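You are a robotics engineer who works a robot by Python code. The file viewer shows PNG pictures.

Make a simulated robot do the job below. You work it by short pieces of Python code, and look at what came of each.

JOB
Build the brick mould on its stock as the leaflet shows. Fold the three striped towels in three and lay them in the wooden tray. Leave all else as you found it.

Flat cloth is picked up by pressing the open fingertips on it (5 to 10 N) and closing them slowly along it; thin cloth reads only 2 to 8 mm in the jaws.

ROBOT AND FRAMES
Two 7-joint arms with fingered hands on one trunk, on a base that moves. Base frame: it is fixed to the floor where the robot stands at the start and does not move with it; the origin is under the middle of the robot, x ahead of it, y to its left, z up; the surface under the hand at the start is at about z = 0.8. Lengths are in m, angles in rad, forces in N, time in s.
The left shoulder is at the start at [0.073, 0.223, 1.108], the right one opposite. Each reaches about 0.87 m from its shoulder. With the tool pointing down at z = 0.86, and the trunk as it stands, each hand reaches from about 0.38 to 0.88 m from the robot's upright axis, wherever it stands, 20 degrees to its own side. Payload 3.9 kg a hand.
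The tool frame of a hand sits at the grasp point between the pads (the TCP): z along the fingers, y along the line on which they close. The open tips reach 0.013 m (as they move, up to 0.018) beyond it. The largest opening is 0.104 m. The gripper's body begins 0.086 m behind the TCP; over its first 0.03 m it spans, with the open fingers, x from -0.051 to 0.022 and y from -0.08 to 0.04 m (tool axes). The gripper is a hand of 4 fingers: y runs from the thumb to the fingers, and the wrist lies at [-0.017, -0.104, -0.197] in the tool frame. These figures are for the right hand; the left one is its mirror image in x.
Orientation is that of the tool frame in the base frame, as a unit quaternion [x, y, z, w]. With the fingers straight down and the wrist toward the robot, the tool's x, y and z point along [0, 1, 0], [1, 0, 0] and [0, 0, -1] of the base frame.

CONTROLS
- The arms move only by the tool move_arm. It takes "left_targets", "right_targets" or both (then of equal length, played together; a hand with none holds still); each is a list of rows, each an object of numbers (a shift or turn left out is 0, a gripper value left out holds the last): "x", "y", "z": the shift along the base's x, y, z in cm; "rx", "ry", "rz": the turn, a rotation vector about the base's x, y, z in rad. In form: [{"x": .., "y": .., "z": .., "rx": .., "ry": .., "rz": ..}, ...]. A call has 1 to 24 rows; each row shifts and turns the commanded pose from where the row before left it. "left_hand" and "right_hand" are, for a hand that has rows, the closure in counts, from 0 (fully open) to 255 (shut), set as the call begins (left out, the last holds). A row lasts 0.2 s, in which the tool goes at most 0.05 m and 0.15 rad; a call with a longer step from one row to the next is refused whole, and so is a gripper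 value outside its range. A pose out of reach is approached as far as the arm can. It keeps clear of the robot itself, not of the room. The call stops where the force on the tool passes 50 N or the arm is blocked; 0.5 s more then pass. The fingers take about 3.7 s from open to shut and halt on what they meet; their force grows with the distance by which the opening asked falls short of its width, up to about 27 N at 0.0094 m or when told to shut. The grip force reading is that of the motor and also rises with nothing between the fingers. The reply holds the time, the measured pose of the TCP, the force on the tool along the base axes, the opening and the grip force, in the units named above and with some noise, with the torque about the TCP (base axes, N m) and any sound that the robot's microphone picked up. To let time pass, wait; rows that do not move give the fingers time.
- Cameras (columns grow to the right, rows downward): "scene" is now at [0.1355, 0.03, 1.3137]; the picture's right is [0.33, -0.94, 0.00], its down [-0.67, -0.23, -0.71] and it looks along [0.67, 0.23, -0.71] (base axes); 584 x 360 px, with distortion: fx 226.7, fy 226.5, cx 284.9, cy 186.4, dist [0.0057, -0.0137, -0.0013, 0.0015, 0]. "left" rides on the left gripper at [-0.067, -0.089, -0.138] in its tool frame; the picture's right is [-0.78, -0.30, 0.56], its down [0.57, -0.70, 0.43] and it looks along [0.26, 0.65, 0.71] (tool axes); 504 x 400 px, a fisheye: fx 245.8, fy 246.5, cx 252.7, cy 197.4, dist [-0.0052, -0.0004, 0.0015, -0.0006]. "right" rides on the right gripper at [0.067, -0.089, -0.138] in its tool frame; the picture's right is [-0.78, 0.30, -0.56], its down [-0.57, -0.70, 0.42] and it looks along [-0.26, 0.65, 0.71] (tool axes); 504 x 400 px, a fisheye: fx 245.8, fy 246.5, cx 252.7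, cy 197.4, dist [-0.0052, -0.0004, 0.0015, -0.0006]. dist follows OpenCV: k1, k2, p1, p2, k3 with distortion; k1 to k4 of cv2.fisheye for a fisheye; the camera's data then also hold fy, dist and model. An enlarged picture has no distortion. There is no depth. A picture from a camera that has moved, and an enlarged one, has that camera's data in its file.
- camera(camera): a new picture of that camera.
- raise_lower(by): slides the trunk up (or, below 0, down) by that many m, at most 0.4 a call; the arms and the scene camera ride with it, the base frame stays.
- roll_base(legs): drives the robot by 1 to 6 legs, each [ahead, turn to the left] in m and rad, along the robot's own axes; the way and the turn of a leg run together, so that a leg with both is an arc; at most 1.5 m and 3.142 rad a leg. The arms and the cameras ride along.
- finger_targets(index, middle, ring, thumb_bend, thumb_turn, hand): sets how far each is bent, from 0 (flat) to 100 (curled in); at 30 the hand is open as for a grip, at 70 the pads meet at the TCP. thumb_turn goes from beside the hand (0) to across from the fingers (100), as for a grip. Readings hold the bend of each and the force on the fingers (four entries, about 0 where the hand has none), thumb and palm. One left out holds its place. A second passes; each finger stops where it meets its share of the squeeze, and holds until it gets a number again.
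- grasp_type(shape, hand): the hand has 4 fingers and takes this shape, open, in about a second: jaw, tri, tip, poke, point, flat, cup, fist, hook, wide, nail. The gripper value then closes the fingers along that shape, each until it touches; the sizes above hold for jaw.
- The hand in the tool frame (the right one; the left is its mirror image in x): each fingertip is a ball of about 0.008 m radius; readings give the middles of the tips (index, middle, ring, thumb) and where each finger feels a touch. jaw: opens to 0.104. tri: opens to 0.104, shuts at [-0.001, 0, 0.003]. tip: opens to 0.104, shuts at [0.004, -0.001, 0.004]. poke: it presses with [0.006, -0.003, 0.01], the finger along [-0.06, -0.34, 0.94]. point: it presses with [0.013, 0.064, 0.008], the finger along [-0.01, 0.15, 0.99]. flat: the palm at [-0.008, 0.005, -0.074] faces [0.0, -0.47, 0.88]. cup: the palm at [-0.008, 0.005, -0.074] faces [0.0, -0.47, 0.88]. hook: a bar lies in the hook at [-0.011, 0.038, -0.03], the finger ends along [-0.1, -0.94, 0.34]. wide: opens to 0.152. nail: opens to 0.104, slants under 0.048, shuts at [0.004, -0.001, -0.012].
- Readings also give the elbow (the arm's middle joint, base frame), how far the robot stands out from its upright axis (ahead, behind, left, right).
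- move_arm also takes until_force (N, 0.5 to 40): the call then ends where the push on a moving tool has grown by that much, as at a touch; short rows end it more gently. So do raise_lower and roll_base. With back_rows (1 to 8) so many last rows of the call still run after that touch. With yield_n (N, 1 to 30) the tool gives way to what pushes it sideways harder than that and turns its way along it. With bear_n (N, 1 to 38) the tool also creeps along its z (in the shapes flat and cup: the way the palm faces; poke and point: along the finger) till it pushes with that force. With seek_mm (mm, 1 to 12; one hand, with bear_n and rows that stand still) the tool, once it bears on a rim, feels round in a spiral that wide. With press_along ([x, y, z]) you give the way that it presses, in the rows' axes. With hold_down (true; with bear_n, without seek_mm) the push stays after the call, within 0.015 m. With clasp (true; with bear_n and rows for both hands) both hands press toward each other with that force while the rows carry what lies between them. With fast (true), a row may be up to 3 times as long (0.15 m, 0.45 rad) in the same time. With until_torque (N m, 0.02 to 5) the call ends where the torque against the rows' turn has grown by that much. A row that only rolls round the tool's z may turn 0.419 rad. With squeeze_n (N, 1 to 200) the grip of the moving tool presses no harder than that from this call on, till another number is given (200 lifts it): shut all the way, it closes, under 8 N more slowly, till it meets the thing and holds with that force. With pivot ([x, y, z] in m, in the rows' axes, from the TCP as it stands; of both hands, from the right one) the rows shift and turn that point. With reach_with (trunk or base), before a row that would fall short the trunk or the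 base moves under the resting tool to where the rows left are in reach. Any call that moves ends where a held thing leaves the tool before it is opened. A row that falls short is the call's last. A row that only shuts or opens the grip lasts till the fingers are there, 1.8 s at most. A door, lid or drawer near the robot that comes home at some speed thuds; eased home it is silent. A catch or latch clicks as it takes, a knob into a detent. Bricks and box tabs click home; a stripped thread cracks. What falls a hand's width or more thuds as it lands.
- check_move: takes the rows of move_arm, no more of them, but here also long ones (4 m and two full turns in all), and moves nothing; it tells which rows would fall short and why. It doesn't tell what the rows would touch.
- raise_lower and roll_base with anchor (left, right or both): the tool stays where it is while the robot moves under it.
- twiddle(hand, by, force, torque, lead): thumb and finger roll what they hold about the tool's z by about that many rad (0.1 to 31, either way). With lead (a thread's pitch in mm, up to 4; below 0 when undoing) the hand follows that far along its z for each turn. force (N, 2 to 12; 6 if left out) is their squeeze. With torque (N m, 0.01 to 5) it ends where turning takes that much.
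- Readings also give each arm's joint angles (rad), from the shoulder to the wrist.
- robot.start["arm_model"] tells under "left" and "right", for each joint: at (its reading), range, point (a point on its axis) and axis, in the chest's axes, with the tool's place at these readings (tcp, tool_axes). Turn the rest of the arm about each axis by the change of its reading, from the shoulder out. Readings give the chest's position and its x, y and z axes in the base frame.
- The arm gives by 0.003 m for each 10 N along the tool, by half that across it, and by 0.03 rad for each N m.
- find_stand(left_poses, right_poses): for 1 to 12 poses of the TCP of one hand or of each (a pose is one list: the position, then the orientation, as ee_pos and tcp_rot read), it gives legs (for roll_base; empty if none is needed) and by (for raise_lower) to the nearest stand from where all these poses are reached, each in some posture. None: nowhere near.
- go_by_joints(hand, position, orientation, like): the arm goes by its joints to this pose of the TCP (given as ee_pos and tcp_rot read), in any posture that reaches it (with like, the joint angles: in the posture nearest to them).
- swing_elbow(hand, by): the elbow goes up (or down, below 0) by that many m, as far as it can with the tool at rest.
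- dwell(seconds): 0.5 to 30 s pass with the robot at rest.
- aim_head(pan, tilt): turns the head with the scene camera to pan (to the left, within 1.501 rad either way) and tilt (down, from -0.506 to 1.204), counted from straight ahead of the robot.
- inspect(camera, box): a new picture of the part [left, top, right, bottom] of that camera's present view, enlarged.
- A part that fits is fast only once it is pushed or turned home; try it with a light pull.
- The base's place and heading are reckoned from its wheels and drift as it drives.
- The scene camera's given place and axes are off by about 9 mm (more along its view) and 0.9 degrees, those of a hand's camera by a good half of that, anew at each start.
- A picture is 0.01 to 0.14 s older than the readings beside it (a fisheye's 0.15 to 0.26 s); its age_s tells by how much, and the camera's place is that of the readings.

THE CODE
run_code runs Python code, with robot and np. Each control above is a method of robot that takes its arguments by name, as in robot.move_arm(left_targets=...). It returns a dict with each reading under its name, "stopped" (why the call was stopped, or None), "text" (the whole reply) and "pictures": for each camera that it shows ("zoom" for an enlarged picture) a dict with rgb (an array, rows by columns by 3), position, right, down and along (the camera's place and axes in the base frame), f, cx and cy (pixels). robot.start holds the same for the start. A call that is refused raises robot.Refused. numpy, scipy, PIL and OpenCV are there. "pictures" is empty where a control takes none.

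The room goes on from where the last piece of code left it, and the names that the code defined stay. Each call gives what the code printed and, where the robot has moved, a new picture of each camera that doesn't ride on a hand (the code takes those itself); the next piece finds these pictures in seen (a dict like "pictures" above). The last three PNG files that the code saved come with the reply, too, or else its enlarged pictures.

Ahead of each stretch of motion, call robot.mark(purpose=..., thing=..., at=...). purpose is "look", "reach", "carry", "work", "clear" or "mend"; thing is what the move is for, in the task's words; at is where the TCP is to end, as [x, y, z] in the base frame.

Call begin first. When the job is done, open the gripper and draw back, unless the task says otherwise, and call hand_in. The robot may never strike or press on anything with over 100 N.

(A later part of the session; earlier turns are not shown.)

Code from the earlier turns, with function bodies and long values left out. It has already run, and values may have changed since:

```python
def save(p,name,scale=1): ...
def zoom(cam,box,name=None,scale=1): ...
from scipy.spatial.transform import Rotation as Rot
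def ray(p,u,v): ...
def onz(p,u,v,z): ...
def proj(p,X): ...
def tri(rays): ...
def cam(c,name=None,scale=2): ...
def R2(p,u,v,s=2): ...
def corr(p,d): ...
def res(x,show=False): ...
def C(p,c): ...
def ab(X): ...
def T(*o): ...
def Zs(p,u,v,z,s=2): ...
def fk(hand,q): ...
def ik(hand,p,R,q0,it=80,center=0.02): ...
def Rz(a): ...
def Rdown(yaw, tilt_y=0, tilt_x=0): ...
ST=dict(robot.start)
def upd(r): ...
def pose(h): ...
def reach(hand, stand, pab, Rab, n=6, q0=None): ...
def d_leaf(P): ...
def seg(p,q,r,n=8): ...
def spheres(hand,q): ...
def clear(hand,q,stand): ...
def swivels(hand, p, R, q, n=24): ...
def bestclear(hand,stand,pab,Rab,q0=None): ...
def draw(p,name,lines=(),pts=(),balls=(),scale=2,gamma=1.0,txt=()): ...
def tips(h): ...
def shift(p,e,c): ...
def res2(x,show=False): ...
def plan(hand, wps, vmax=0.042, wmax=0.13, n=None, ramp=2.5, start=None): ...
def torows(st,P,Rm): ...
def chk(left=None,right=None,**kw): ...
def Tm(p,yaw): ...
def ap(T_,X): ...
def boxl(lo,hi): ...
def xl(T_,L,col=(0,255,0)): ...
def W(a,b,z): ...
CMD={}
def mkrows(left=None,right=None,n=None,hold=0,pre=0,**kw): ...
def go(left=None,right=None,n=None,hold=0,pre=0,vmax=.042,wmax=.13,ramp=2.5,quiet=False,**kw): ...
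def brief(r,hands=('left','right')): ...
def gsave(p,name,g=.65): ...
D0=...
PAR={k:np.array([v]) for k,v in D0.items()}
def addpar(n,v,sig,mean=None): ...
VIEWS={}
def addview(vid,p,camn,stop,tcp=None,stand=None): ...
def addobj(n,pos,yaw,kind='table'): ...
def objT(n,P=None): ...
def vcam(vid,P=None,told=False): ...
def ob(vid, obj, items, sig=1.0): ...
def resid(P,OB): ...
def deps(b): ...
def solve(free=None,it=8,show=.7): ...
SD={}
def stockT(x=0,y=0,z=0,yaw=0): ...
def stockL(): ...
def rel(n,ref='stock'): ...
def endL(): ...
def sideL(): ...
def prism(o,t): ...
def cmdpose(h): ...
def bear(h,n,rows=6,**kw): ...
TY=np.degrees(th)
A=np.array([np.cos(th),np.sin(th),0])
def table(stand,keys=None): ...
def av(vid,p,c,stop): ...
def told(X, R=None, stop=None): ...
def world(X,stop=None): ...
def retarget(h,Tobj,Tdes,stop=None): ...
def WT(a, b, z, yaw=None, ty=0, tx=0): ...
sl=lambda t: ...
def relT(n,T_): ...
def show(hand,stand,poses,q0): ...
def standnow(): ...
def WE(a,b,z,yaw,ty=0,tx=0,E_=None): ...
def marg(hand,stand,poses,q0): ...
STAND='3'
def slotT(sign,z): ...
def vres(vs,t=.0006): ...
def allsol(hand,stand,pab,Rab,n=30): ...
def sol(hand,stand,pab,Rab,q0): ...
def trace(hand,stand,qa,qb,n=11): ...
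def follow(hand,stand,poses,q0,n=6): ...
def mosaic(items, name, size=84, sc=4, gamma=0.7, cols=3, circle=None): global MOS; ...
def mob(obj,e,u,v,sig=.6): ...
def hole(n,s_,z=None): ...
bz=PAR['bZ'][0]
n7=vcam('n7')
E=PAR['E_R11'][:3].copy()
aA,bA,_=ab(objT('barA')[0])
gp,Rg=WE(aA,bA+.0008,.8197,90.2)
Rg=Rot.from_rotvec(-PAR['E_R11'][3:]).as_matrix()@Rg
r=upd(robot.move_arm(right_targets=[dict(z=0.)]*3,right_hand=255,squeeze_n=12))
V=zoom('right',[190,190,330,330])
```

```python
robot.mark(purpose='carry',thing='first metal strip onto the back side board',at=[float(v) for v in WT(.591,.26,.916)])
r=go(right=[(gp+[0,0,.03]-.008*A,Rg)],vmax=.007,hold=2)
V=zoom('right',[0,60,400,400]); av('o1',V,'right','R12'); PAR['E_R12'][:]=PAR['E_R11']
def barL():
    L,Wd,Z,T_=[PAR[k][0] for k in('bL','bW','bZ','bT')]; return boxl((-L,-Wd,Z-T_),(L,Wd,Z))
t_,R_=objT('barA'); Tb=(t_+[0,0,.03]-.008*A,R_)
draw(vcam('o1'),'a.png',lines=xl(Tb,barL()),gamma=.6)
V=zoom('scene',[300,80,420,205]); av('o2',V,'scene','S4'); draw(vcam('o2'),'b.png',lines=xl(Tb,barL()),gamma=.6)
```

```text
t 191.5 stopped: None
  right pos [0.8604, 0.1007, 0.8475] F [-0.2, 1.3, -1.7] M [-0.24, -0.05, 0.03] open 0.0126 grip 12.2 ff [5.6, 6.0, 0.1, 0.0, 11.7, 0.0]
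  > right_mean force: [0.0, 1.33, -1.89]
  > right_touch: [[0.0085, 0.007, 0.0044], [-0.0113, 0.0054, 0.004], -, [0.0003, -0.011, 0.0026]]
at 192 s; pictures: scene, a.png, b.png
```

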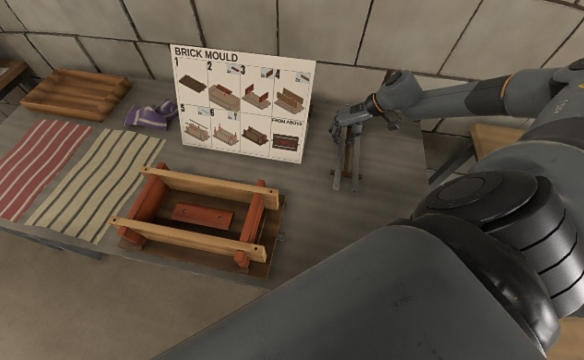

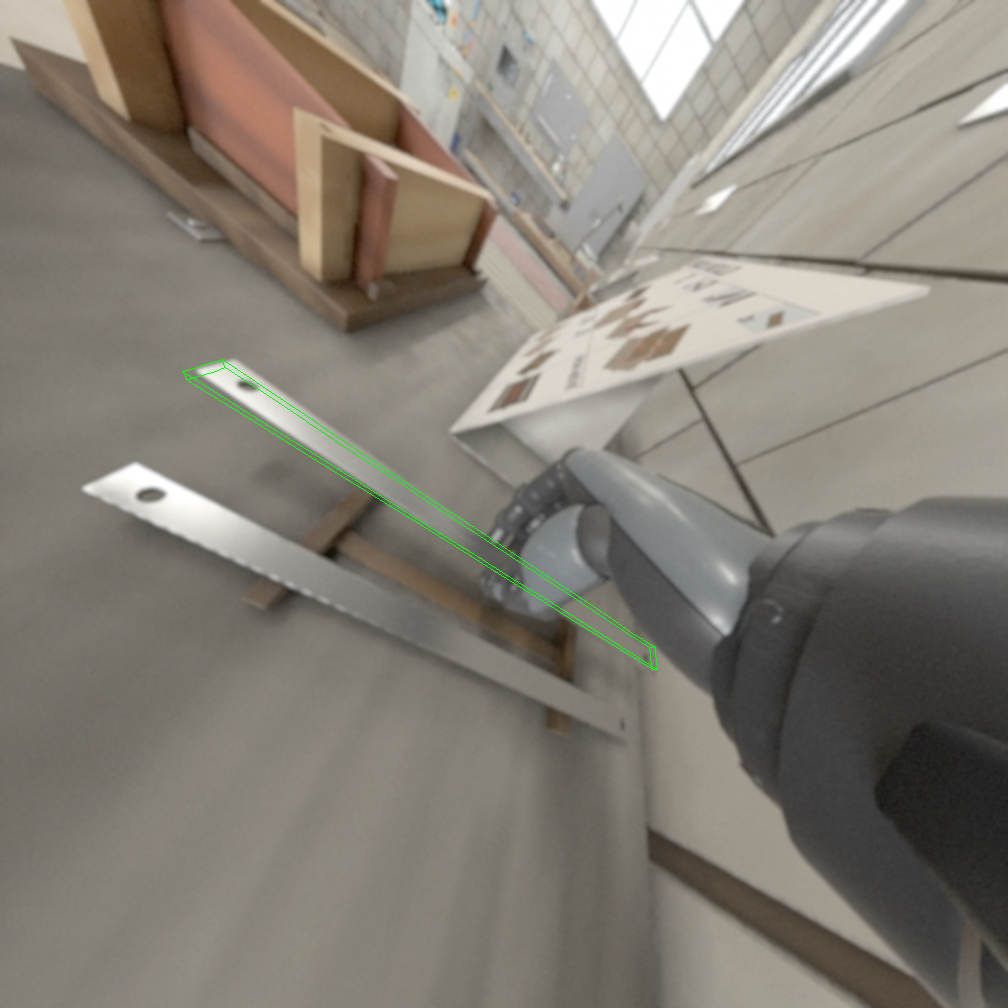

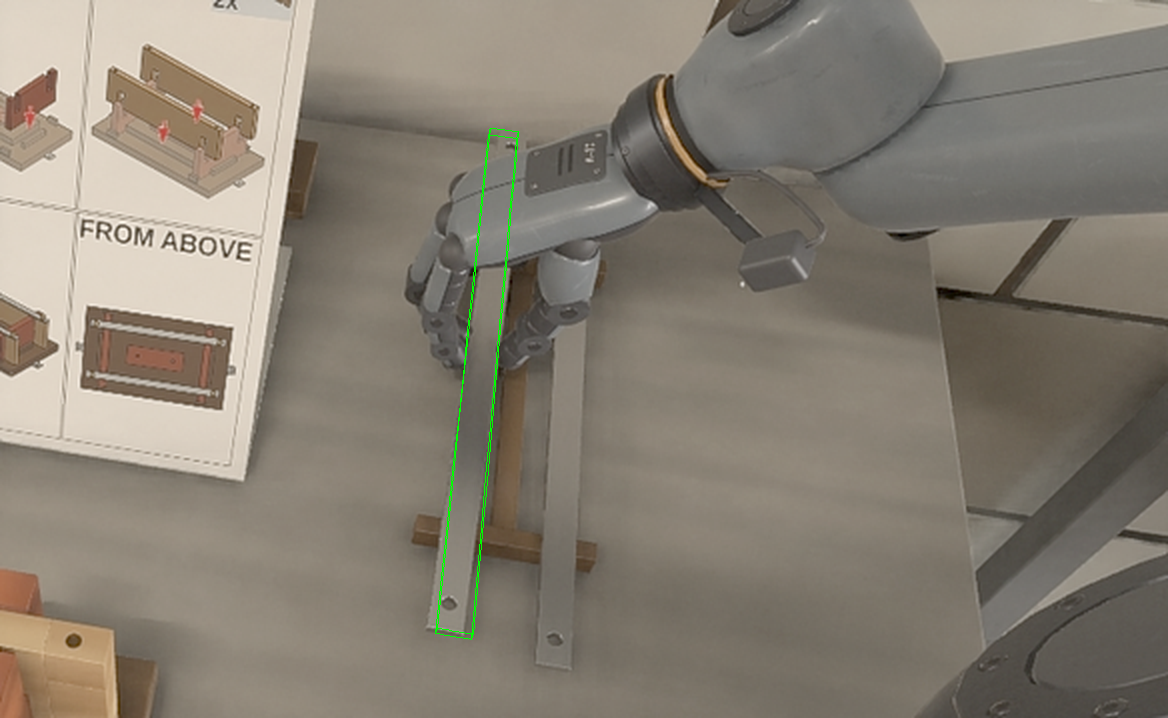

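```python
import inspect as _i
ps=cam('scene','s.png'); pr=cam('right','r.png'); print(pose('right')); print(CMD.keys())
```

```text
(array([0.8604, 0.1007, 0.8475]), array([[-0.9753, -0.2206,  0.0095],
       [-0.2206,  0.9754,  0.0051],
       [-0.0104,  0.0029, -0.9999]]))
dict_keys(['right'])
at 192 s; pictures: s.png, r.png
```

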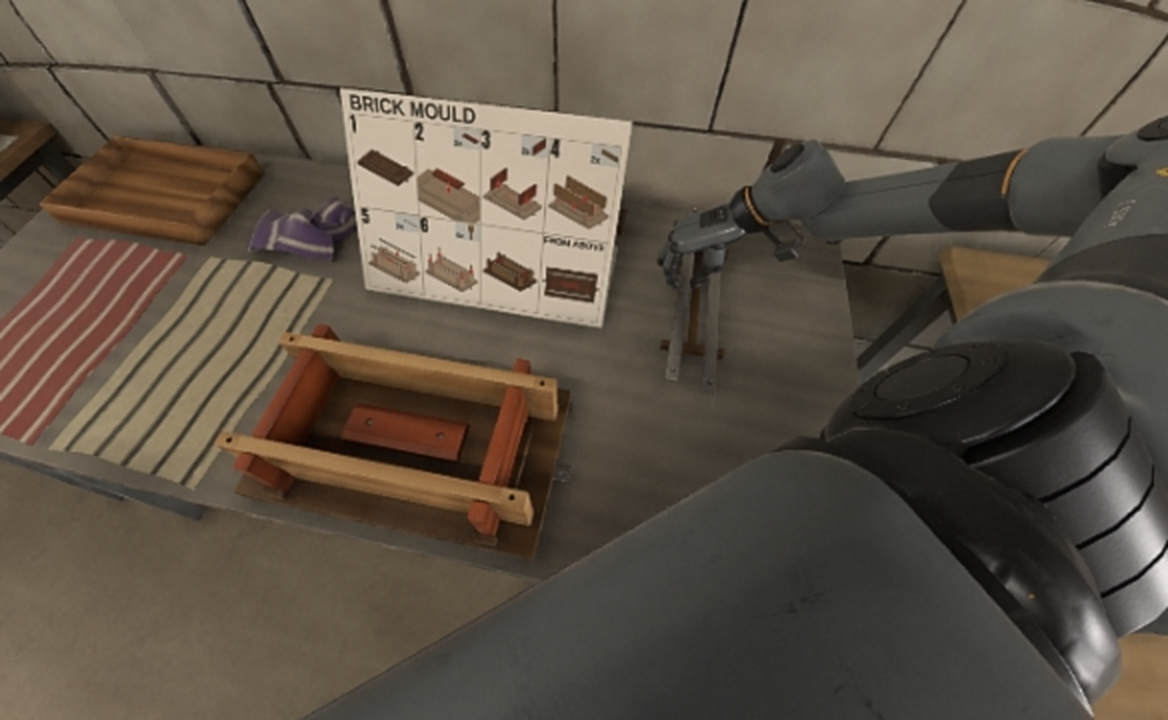

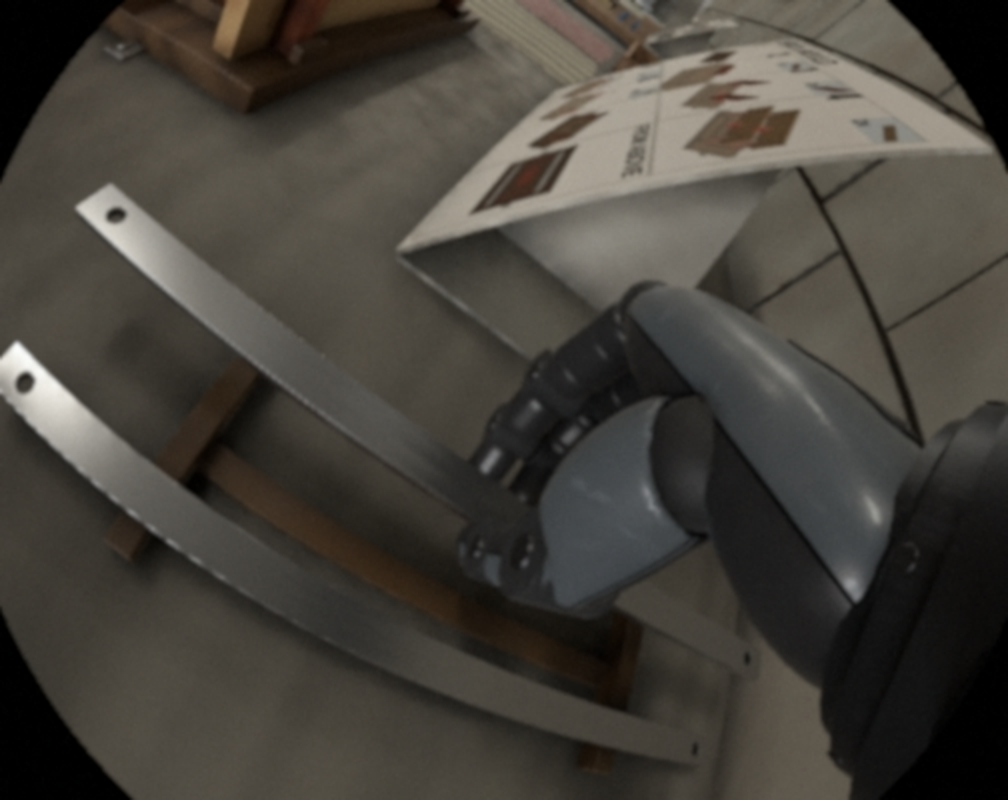

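```python
print([k for k in ST.keys()])
st=standnow(); print(st)
qr=ST['right']['joints'] if 'right' in ST and 'joints' in ST['right'] else None
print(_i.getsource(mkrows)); 
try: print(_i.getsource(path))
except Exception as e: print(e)
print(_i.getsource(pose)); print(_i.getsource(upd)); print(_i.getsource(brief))
print(ab(objT('sB')[0]),ab(objT('sF')[0]),E)
```

```text
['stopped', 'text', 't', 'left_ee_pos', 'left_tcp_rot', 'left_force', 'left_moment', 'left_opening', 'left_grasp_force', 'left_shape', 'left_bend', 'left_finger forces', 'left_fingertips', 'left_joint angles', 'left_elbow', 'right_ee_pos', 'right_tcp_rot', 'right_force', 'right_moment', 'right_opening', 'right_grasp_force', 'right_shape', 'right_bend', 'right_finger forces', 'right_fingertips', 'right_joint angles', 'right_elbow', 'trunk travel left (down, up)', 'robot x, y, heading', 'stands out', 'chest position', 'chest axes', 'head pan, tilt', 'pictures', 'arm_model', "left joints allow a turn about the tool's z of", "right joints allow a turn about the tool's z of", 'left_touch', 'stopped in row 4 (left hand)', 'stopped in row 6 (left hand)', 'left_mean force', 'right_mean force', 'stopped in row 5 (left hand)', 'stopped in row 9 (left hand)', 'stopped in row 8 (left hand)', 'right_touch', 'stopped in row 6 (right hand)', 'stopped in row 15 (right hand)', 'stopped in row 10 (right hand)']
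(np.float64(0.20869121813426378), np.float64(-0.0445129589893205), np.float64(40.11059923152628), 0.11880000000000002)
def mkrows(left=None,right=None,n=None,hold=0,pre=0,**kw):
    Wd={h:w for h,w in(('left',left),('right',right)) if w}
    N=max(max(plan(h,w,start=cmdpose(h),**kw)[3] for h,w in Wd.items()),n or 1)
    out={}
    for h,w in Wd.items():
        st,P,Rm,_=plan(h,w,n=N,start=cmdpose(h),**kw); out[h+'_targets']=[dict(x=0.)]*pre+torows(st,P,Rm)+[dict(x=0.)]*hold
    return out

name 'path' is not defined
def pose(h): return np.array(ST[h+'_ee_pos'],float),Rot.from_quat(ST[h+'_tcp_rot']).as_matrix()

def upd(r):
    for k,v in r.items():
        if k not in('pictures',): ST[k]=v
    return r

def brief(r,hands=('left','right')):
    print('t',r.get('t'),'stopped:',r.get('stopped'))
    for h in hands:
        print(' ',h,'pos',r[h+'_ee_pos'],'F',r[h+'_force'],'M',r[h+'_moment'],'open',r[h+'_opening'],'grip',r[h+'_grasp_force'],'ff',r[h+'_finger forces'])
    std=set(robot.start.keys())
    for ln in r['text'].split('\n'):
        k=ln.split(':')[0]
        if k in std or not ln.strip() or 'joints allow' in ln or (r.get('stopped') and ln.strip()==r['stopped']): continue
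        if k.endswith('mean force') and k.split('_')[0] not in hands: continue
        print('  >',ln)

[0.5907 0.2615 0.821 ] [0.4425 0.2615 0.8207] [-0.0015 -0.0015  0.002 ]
at 192 s; pictures: none, as the robot has not moved
```

```python
wp=[(.83,-.086,.91,91),(.70,-.065,.965,108),(.61,.06,.97,150),(.591,.21,.955,177),(.5907,.2615,.926,180.4)]
ways=[WE(*w) for w in wp]
s0,Pp,Rm,N=plan('right',ways,start=cmdpose('right'),vmax=.035,wmax=.10,ramp=3)
print(N)
q=np.array(ST['right_joint angles']); st=standnow()
for P_,R_ in zip(Pp,Rm):
    R_=R_ if isinstance(R_,np.ndarray) else R_.as_matrix()
    pa=ab(world(P_)); Rab=Rz(-np.radians(TY)+PAR['B_3'][2])@R_
    pts=pa+np.linspace(-.19,.19,20)[:,None]*Rab[:,0]
    Rs=Rz(np.radians(st[2])); o=np.array([st[0],st[1],1.1077+st[3]])
    q,e,er,m=ik('right',Rs.T@(pa-o),Rs.T@Rab,q,it=25)
    print(pa.round(3),'leaf %.3f'%d_leaf(pts).min(),'m %.2f'%m,np.round(clear('right',q,st),3),'e %.3f'%(e+.3*er),q.round(2))
```

```text
23
[ 0.857 -0.083  0.856] leaf 0.118 m 0.90 [0.072 0.163 0.069] e 0.000 [ 0.49  1.67 -1.24  1.49 -0.39  0.67  1.42]
[ 0.851 -0.085  0.875] leaf 0.119 m 0.84 [0.068 0.169 0.088] e 0.000 [ 0.46  1.72 -1.19  1.55 -0.4   0.68  1.45]
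[ 0.836 -0.085  0.903] leaf 0.119 m 0.75 [0.067 0.183 0.115] e 0.000 [ 0.43  1.82 -1.15  1.65 -0.38  0.68  1.47]
[ 0.81  -0.083  0.925] leaf 0.114 m 0.66 [0.063 0.202 0.137] e 0.000 [ 0.39  1.91 -1.11  1.76 -0.36  0.69  1.44]
[ 0.781 -0.078  0.94 ] leaf 0.102 m 0.57 [0.071 0.225 0.152] e 0.000 [ 0.37  2.   -1.09  1.88 -0.33  0.68  1.4 ]
[ 0.75  -0.073  0.952] leaf 0.084 m 0.49 [0.09  0.25  0.164] e 0.000 [ 0.37  2.08 -1.1   2.   -0.31  0.67  1.35]
[ 0.718 -0.067  0.961] leaf 0.060 m 0.41 [0.117 0.276 0.173] e 0.000 [ 0.41  2.14 -1.13  2.1  -0.31  0.66  1.32]
[ 0.692 -0.061  0.964] leaf 0.029 m 0.35 [0.14  0.293 0.176] e 0.000 [ 0.44  2.15 -1.15  2.16 -0.36  0.68  1.31]
[ 0.675 -0.052  0.965] leaf 0.013 m 0.34 [0.156 0.3   0.177] e 0.000 [ 0.46  2.13 -1.13  2.18 -0.44  0.72  1.32]
[ 0.66  -0.039  0.966] leaf 0.034 m 0.33 [0.17  0.305 0.178] e 0.000 [ 0.46  2.08 -1.08  2.18 -0.52  0.76  1.37]
[ 0.648 -0.023  0.967] leaf 0.054 m 0.35 [0.181 0.308 0.179] e 0.000 [ 0.44  2.   -1.    2.16 -0.62  0.81  1.43]
[ 0.638 -0.004  0.967] leaf 0.074 m 0.38 [0.179 0.31  0.18 ] e 0.000 [ 0.44  1.89 -0.91  2.13 -0.74  0.89  1.51]
[0.629 0.016 0.968] leaf 0.094 m 0.42 [0.174 0.311 0.18 ] e 0.000 [ 0.48  1.76 -0.87  2.1  -0.86  0.98  1.59]
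[0.62  0.037 0.968] leaf 0.115 m 0.46 [0.167 0.313 0.18 ] e 0.000 [ 0.57  1.63 -0.89  2.05 -0.96  1.07  1.64]
[0.613 0.059 0.968] leaf 0.135 m 0.51 [0.164 0.316 0.18 ] e 0.000 [ 0.67  1.52 -0.94  2.01 -1.01  1.14  1.66]
[0.606 0.082 0.967] leaf 0.156 m 0.56 [0.166 0.319 0.18 ] e 0.000 [ 0.79  1.41 -1.03  1.95 -1.05  1.2   1.66]
[0.601 0.112 0.966] leaf 0.175 m 0.65 [0.168 0.322 0.178] e 0.000 [ 0.92  1.28 -1.12  1.86 -1.06  1.24  1.63]
[0.597 0.145 0.963] leaf 0.193 m 0.73 [0.17  0.323 0.175] e 0.000 [ 1.04  1.16 -1.22  1.75 -1.05  1.28  1.59]
[0.594 0.178 0.958] leaf 0.209 m 0.70 [0.171 0.319 0.171] e 0.000 [ 1.14  1.03 -1.31  1.63 -1.02  1.31  1.51]
[0.593 0.21  0.953] leaf 0.224 m 0.66 [0.171 0.321 0.166] e 0.000 [ 1.23  0.9  -1.39  1.48 -0.98  1.35  1.42]
[0.592 0.239 0.941] leaf 0.221 m 0.65 [0.167 0.328 0.153] e 0.000 [ 1.27  0.79 -1.44  1.35 -0.96  1.36  1.37]
[0.592 0.255 0.929] leaf 0.213 m 0.64 [0.161 0.33  0.142] e 0.000 [ 1.29  0.71 -1.47  1.25 -0.94  1.36  1.32]
[0.592 0.263 0.924] leaf 0.209 m 0.64 [0.159 0.33  0.136] e 0.000 [ 1.3   0.68 -1.49  1.21 -0.93  1.36  1.3 ]
at 192 s; pictures: none, as the robot has not moved
```

```python
def simpath(h,ways,L=.19,ax=0,every=1,**kw):
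    s0,Pp,Rm,N=plan(h,ways,start=cmdpose(h),**kw); print('rows',N)
    q=np.array(ST[h+'_joint angles']); st=standnow()
    for i,(P_,R_) in enumerate(zip(Pp,Rm)):
        pa=ab(world(P_)); Rab=Rz(-np.radians(TY)+PAR['B_'+STAND][2])@R_
        pts=pa+np.linspace(-L,L,20)[:,None]*Rab[:,ax]
        Rs=Rz(np.radians(st[2])); o=np.array([st[0],st[1],1.1077+st[3]])
        q,e,er,m=ik(h,Rs.T@(pa-o),Rs.T@Rab,q,it=25)
        if i%every==0 or i==len(Pp)-1: print(pa.round(3),'leaf %.3f'%d_leaf(pts).min(),'m %.2f'%m,np.round(clear(h,q,st),3),'e %.3f'%(e+.3*er),q.round(2))
    return q
wp=[(.83,-.087,.91,90),(.71,-.085,.965,97),(.625,-.02,.975,124),(.595,.1,.97,161),(.591,.21,.955,178),(.5907,.2615,.926,180.4)]
ways=[WE(*w) for w in wp]
simpath('right',ways,vmax=.035,wmax=.10,ramp=3)
```

```text
rows 25
[ 0.857 -0.083  0.856] leaf 0.118 m 0.90 [0.072 0.163 0.069] e 0.000 [ 0.49  1.67 -1.24  1.49 -0.39  0.67  1.42]
[ 0.851 -0.084  0.876] leaf 0.118 m 0.84 [0.068 0.169 0.088] e 0.000 [ 0.46  1.72 -1.19  1.55 -0.4   0.67  1.45]
[ 0.836 -0.086  0.903] leaf 0.120 m 0.74 [0.068 0.184 0.116] e 0.000 [ 0.43  1.83 -1.15  1.66 -0.38  0.67  1.48]
[ 0.81  -0.087  0.925] leaf 0.120 m 0.63 [0.069 0.207 0.138] e 0.000 [ 0.37  1.94 -1.11  1.79 -0.32  0.65  1.44]
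[ 0.78  -0.088  0.941] leaf 0.118 m 0.51 [0.08  0.233 0.153] e 0.000 [ 0.35  2.06 -1.12  1.93 -0.24  0.61  1.37]
[ 0.749 -0.088  0.953] leaf 0.113 m 0.41 [0.1   0.261 0.166] e 0.000 [ 0.39  2.16 -1.18  2.07 -0.18  0.59  1.3 ]
[ 0.716 -0.085  0.962] leaf 0.102 m 0.32 [0.124 0.29  0.175] e 0.000 [ 0.47  2.23 -1.27  2.19 -0.19  0.56  1.28]
[ 0.692 -0.077  0.966] leaf 0.074 m 0.28 [0.142 0.307 0.178] e 0.000 [ 0.54  2.24 -1.31  2.24 -0.28  0.59  1.29]
[ 0.671 -0.065  0.969] leaf 0.043 m 0.25 [0.158 0.32  0.181] e 0.000 [ 0.58  2.23 -1.31  2.27 -0.37  0.62  1.33]
[ 0.653 -0.05   0.971] leaf 0.032 m 0.23 [0.175 0.327 0.184] e 0.000 [ 0.6   2.19 -1.28  2.28 -0.46  0.65  1.38]
[ 0.638 -0.034  0.973] leaf 0.051 m 0.23 [0.19  0.332 0.185] e 0.000 [ 0.59  2.13 -1.22  2.28 -0.55  0.69  1.44]
[ 0.627 -0.019  0.973] leaf 0.070 m 0.25 [0.202 0.333 0.185] e 0.000 [ 0.57  2.06 -1.13  2.27 -0.63  0.74  1.49]
[ 0.619 -0.005  0.973] leaf 0.087 m 0.28 [0.199 0.332 0.185] e 0.000 [ 0.55  1.97 -1.05  2.23 -0.71  0.8   1.54]
[0.613 0.011 0.973] leaf 0.104 m 0.32 [0.196 0.331 0.185] e 0.000 [ 0.54  1.86 -0.97  2.19 -0.81  0.89  1.6 ]
[0.608 0.027 0.972] leaf 0.120 m 0.37 [0.186 0.329 0.184] e 0.000 [ 0.57  1.73 -0.94  2.14 -0.9   0.98  1.65]
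[0.605 0.044 0.971] leaf 0.136 m 0.43 [0.177 0.327 0.184] e 0.000 [ 0.64  1.61 -0.95  2.08 -0.97  1.07  1.67]
[0.602 0.064 0.97 ] leaf 0.152 m 0.49 [0.172 0.325 0.183] e 0.000 [ 0.74  1.5  -1.    2.02 -1.02  1.15  1.66]
[0.599 0.085 0.969] leaf 0.169 m 0.56 [0.172 0.325 0.181] e 0.000 [ 0.84  1.4  -1.07  1.96 -1.04  1.2   1.64]
[0.596 0.11  0.967] leaf 0.186 m 0.64 [0.173 0.326 0.18 ] e 0.000 [ 0.95  1.29 -1.16  1.88 -1.04  1.25  1.61]
[0.594 0.143 0.964] leaf 0.202 m 0.72 [0.173 0.322 0.177] e 0.000 [ 1.06  1.16 -1.25  1.76 -1.03  1.29  1.56]
[0.593 0.177 0.96 ] leaf 0.215 m 0.69 [0.172 0.318 0.172] e 0.000 [ 1.16  1.03 -1.33  1.63 -1.01  1.32  1.49]
[0.593 0.21  0.953] leaf 0.227 m 0.65 [0.171 0.321 0.166] e 0.000 [ 1.24  0.9  -1.4   1.48 -0.98  1.35  1.41]
[0.592 0.239 0.941] leaf 0.220 m 0.65 [0.166 0.328 0.153] e 0.000 [ 1.28  0.78 -1.45  1.35 -0.95  1.36  1.36]
[0.592 0.255 0.929] leaf 0.212 m 0.65 [0.161 0.33  0.142] e 0.000 [ 1.29  0.71 -1.48  1.25 -0.94  1.36  1.32]
[0.592 0.263 0.924] leaf 0.209 m 0.64 [0.159 0.33  0.136] e 0.000 [ 1.3   0.68 -1.49  1.21 -0.93  1.36  1.3 ]
at 192 s; pictures: none, as the robot has not moved
```

```python
wp=[(.83,-.087,.91,90),(.71,-.088,.965,96),(.622,-.025,.975,122),(.595,.1,.97,161),(.591,.21,.957,178),(.5907,.2615,.928,181.0)]
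ways=[WE(*w) for w in wp]
robot.mark(purpose='carry',thing='first metal strip onto the back side board',at=[float(x) for x in WE(.5907,.2615,.917,181)[0]])
s0,Pp,Rm,N=plan('right',ways,start=cmdpose('right'),vmax=.036,wmax=.105,ramp=3); print(N)
r=go(right=ways,vmax=.036,wmax=.105,ramp=3) if N<=24 else None
if r is None:
    r=go(right=ways,vmax=.039,wmax=.112,ramp=3)
pr=cam('right','r.png')
```

```text
24
t 196.8 stopped: None
  right pos [0.5242, 0.3798, 0.9259] F [-1.7, 1.2, -4.8] M [-0.26, -0.09, 0.11] open 0.0122 grip 12.2 ff [5.0, 6.6, 0.0, 0.0, 11.6, 0.0]
  > right_touch: [[0.008, 0.0072, 0.0048], [-0.011, 0.0068, 0.0036], -, [0.0005, -0.0112, 0.0019]]
at 197 s; pictures: scene, r.png
```

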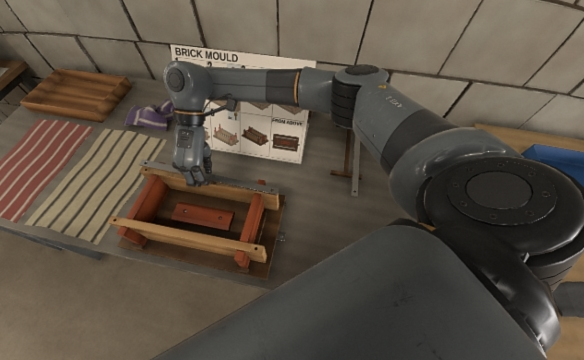

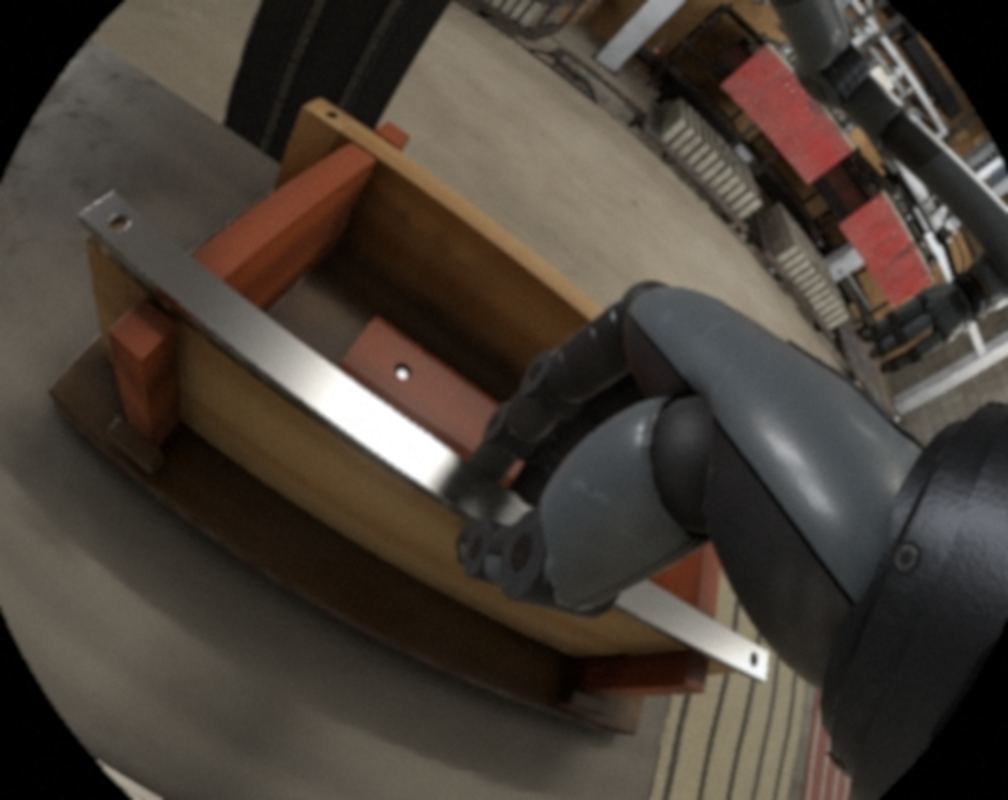

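```python
z1=zoom('right',[20,80,110,170],'z1.png'); z2=zoom('right',[310,280,400,370],'z2.png'); z3=zoom('scene',[230,165,310,215],'z3.png')
```

```text
at 197 s; pictures: z1.png, z2.png, z3.png
```

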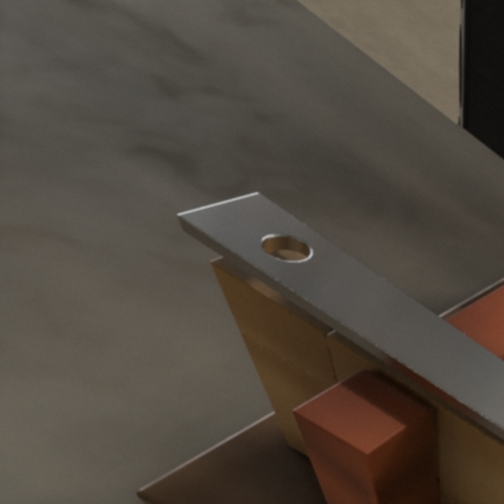

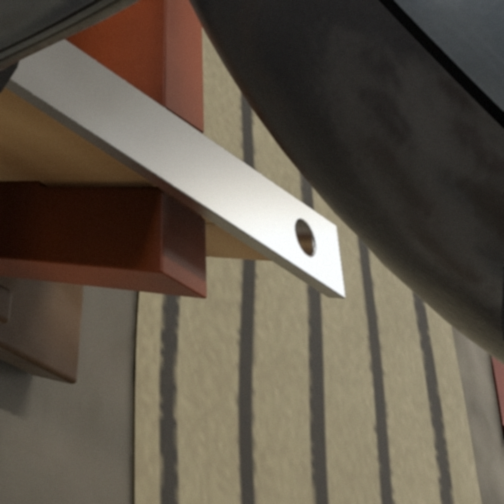

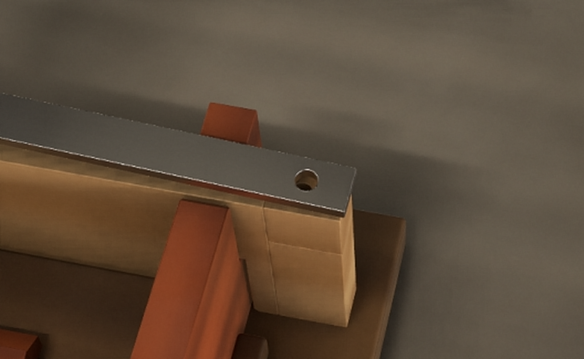

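```python
x,Rc=pose('right'); Xw=world(x)+E
addobj('barAH',[Xw[0],Xw[1],Xw[2]-.0011-.0186],101.9,'free')
def ov(vid,c,stop,box,name,objs,gamma=.75):
    p=zoom(c,box); av(vid,p,c,stop); L=[]
    for o,Ls,col in objs: L+=xl(objT(o),Ls,col)
    draw(vcam(vid),name,lines=L,gamma=gamma); return p
objs=[('barAH',barL(),(0,255,0)),('sB',sideL(),(0,255,255)),('sF',sideL(),(0,255,255))]
ov('a13','right','R13',[25,80,105,160],'z1.png',[]); ov('b13','right','R13',[330,295,400,365],'z2.png',[]); ov('c13','scene','S4',[235,168,303,210],'z3.png',[])
for v in ['a13','b13','c13']:
    for o,es in [('barAH',[(-.189,.0089,.0186),(-.189,-.0089,.0186),(.189,.0089,.0186),(.189,-.0089,.0186)]),('sB',[(-.189,-.0088,.0892),(-.189,.0088,.0892),(-.189,.0088,0),(-.189,-.0088,0),(.189,-.0088,.0892)])]:
        for e in es:
            uv=(proj(vcam(v),ap(objT(o),e))[0]+.5)*2-.5
            if (uv>0).all() and uv[0]<1168 and uv[1]<1008: print(v,o,e,uv.round())
```

```text
a13 barAH (-0.189, 0.0089, 0.0186) [446. 316.]
a13 barAH (-0.189, -0.0089, 0.0186) [251. 371.]
a13 sB (-0.189, -0.0088, 0.0892) [319. 503.]
a13 sB (-0.189, 0.0088, 0.0892) [489. 443.]
a13 sB (-0.189, 0.0088, 0) [627. 866.]
a13 sB (-0.189, -0.0088, 0) [523. 930.]
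b13 barAH (0.189, 0.0089, 0.0186) [609. 323.]
b13 barAH (0.189, -0.0089, 0.0186) [628. 496.]
b13 sB (0.189, -0.0088, 0.0892) [484. 481.]
c13 barAH (-0.189, 0.0089, 0.0186) [712. 419.]
c13 barAH (-0.189, -0.0089, 0.0186) [738. 314.]
c13 sB (-0.189, -0.0088, 0.0892) [739. 372.]
c13 sB (-0.189, 0.0088, 0.0892) [714. 474.]
c13 sB (-0.189, 0.0088, 0) [731. 726.]
c13 sB (-0.189, -0.0088, 0) [753. 633.]
at 197 s; pictures: z1.png, z2.png, z3.png
```

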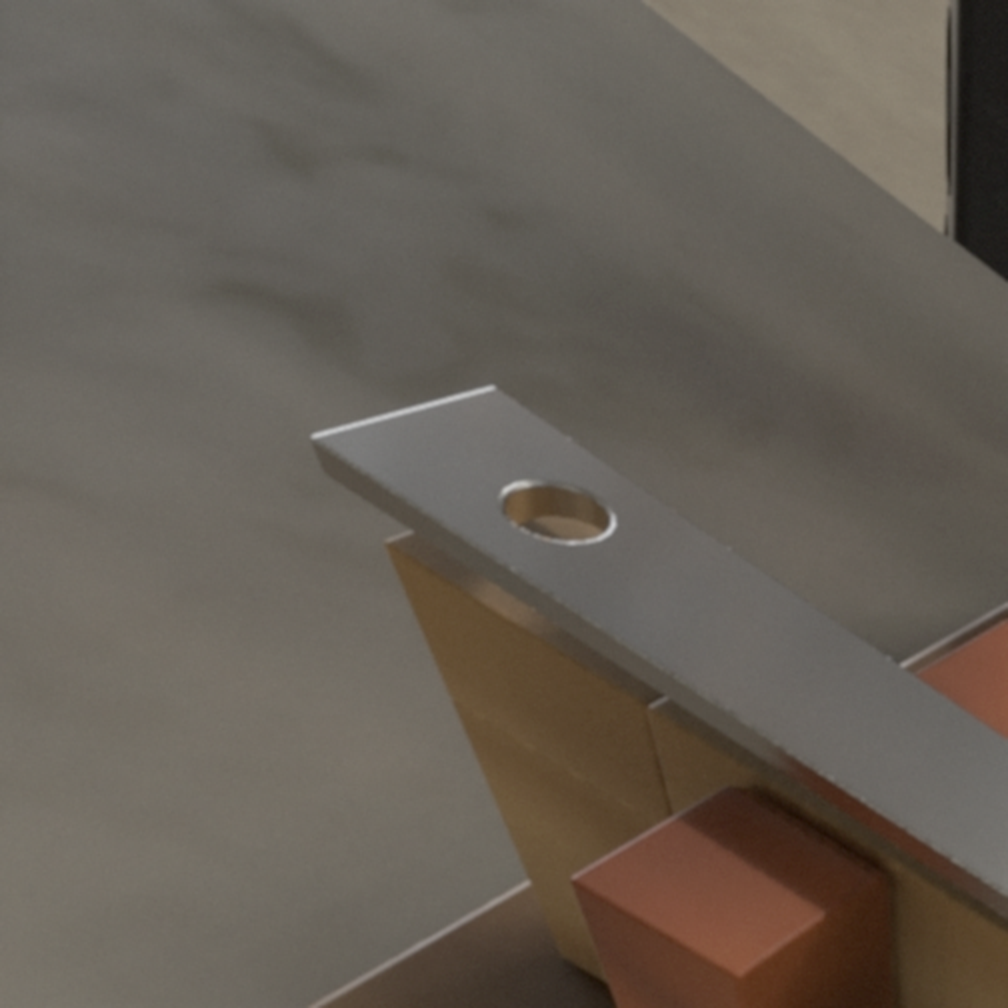

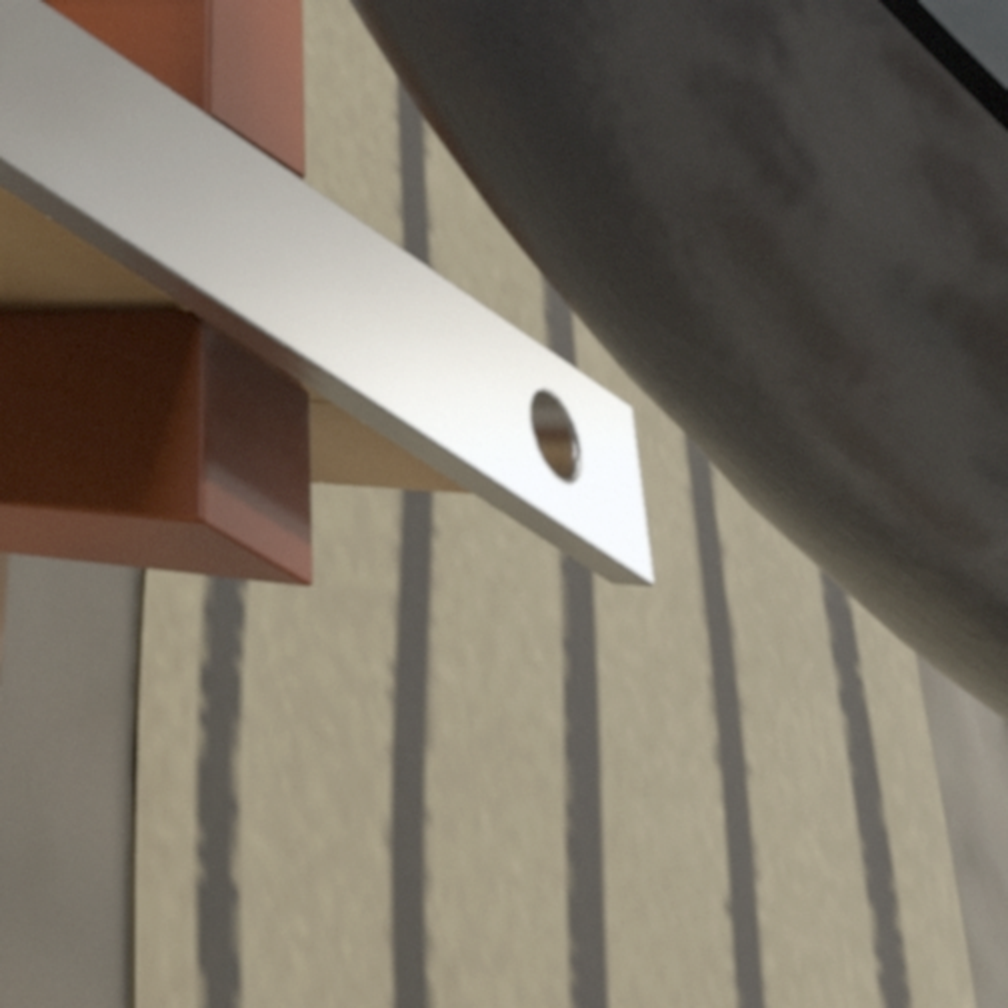

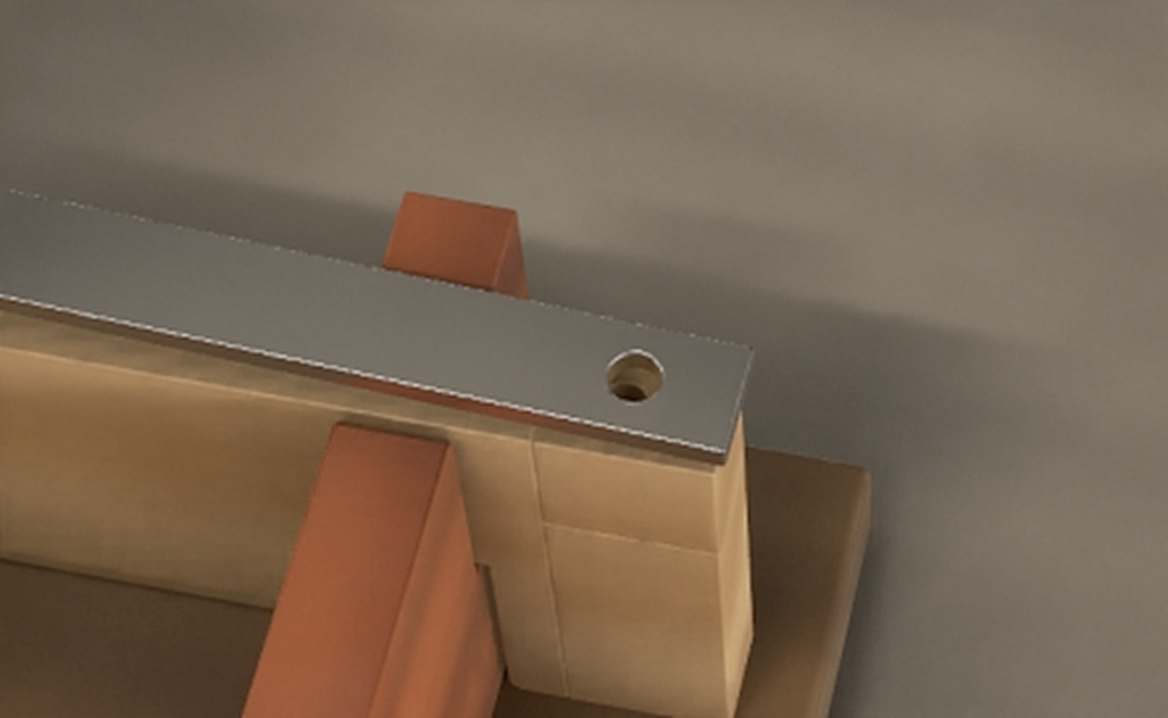

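```python
ob('a13','barAH',{'-bL,bW,bZ':(494,385),'-bL,-bW,bZ':(311,436),'-bL,-bW,bZ-bT':(321,471),'-gS,0,bZ':(557,512)})
ob('a13','sB',{'-gL,-gT,gH':(386,542),'-gL,-gT,0':(563,959),'-gL,-gT,0|-gL,-gT,gH':(470,745)})
ob('b13','barAH',{'bL,bW,bZ':(632,408),'bL,-bW,bZ':(655,584),'bL,-bW,bZ-bT':(611,583),'gS,0,bZ':(556,436)})
ob('b13','sB',[('gL,-gT,0|gL,-gT,gH',(470,492)),('gL,-gT,0|gL,-gT,gH',(320,483))])
ob('c13','barAH',{'-bL,bW,bZ':(727,453),'-bL,-bW,bZ':(753,348),'-gS,0,bZ':(635,376),'-bL,bW,bZ|bL,bW,bZ':(10,297),'-bL,-bW,bZ|bL,-bW,bZ':(20,191)})
ob('c13','sB',{'-gL,gT,gH':(714,473),'-gL,gT,gH|gL,gT,gH':(10,345),'-gL,-gT,0':(753,634)})
ov('d13','scene','S4',[125,150,185,187],'z1.png',[]); ov('e13','right','R13',[135,35,215,115],'z2.png',[]); ov('f13','right','R13',[15,165,95,245],'z3.png',[])
def pp(vs,lst):
    for v in vs:
        Hh,Ww=VIEWS[v]['p']['rgb'].shape[:2]
        for o,es in lst:
            for e in es:
                X=eval('('+e+')',{k:PAR[k][0] for k in PAR if len(PAR[k])==1})
                uv=(proj(vcam(v),ap(objT(o),X))[0]+.5)*2-.5
                if (uv>0).all() and uv[0]<2*Ww and uv[1]<2*Hh: print(v,o,e,uv.round())
BP=['-bL,bW,bZ','-bL,-bW,bZ','bL,bW,bZ','bL,-bW,bZ','gS,0,bZ','-gS,0,bZ']
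SP=[f'{a}gL,{b}gT,{c}' for a in('','-') for b in('','-') for c in('gH','0')]+['gS,0,gH','-gS,0,gH']
KP=[f'{a}sW,{b}sL,{c}' for a in('','-') for b in('','-') for c in('sH','0')]
pp(['d13','e13','f13'],[('barAH',BP),('sB',SP),('sF',SP),('stock',KP)])
```

```text
d13 barAH bL,bW,bZ [211. 343.]
d13 barAH bL,-bW,bZ [279. 239.]
d13 barAH gS,0,bZ [351. 309.]
d13 sB gL,gT,gH [277. 413.]
d13 sB gL,-gT,gH [341. 312.]
d13 sB gL,-gT,0 [646. 641.]
d13 sB gS,0,gH [413. 380.]
d13 stock sW,sL,sH [667. 436.]
d13 stock sW,sL,0 [725. 505.]
e13 sF -gL,gT,gH [347. 199.]
e13 sF -gL,gT,0 [223. 771.]
e13 sF -gL,-gT,gH [253. 234.]
e13 sF -gL,-gT,0 [145. 820.]
e13 sF -gS,0,gH [422. 319.]
e13 stock -sW,-sL,sH [292. 625.]
e13 stock -sW,-sL,0 [269. 722.]
f13 sB -gL,gT,0 [652. 195.]
f13 sB -gL,-gT,0 [534. 268.]
f13 stock sW,-sL,sH [127. 386.]
f13 stock sW,-sL,0 [197. 454.]
at 197 s; pictures: z1.png, z2.png, z3.png
```

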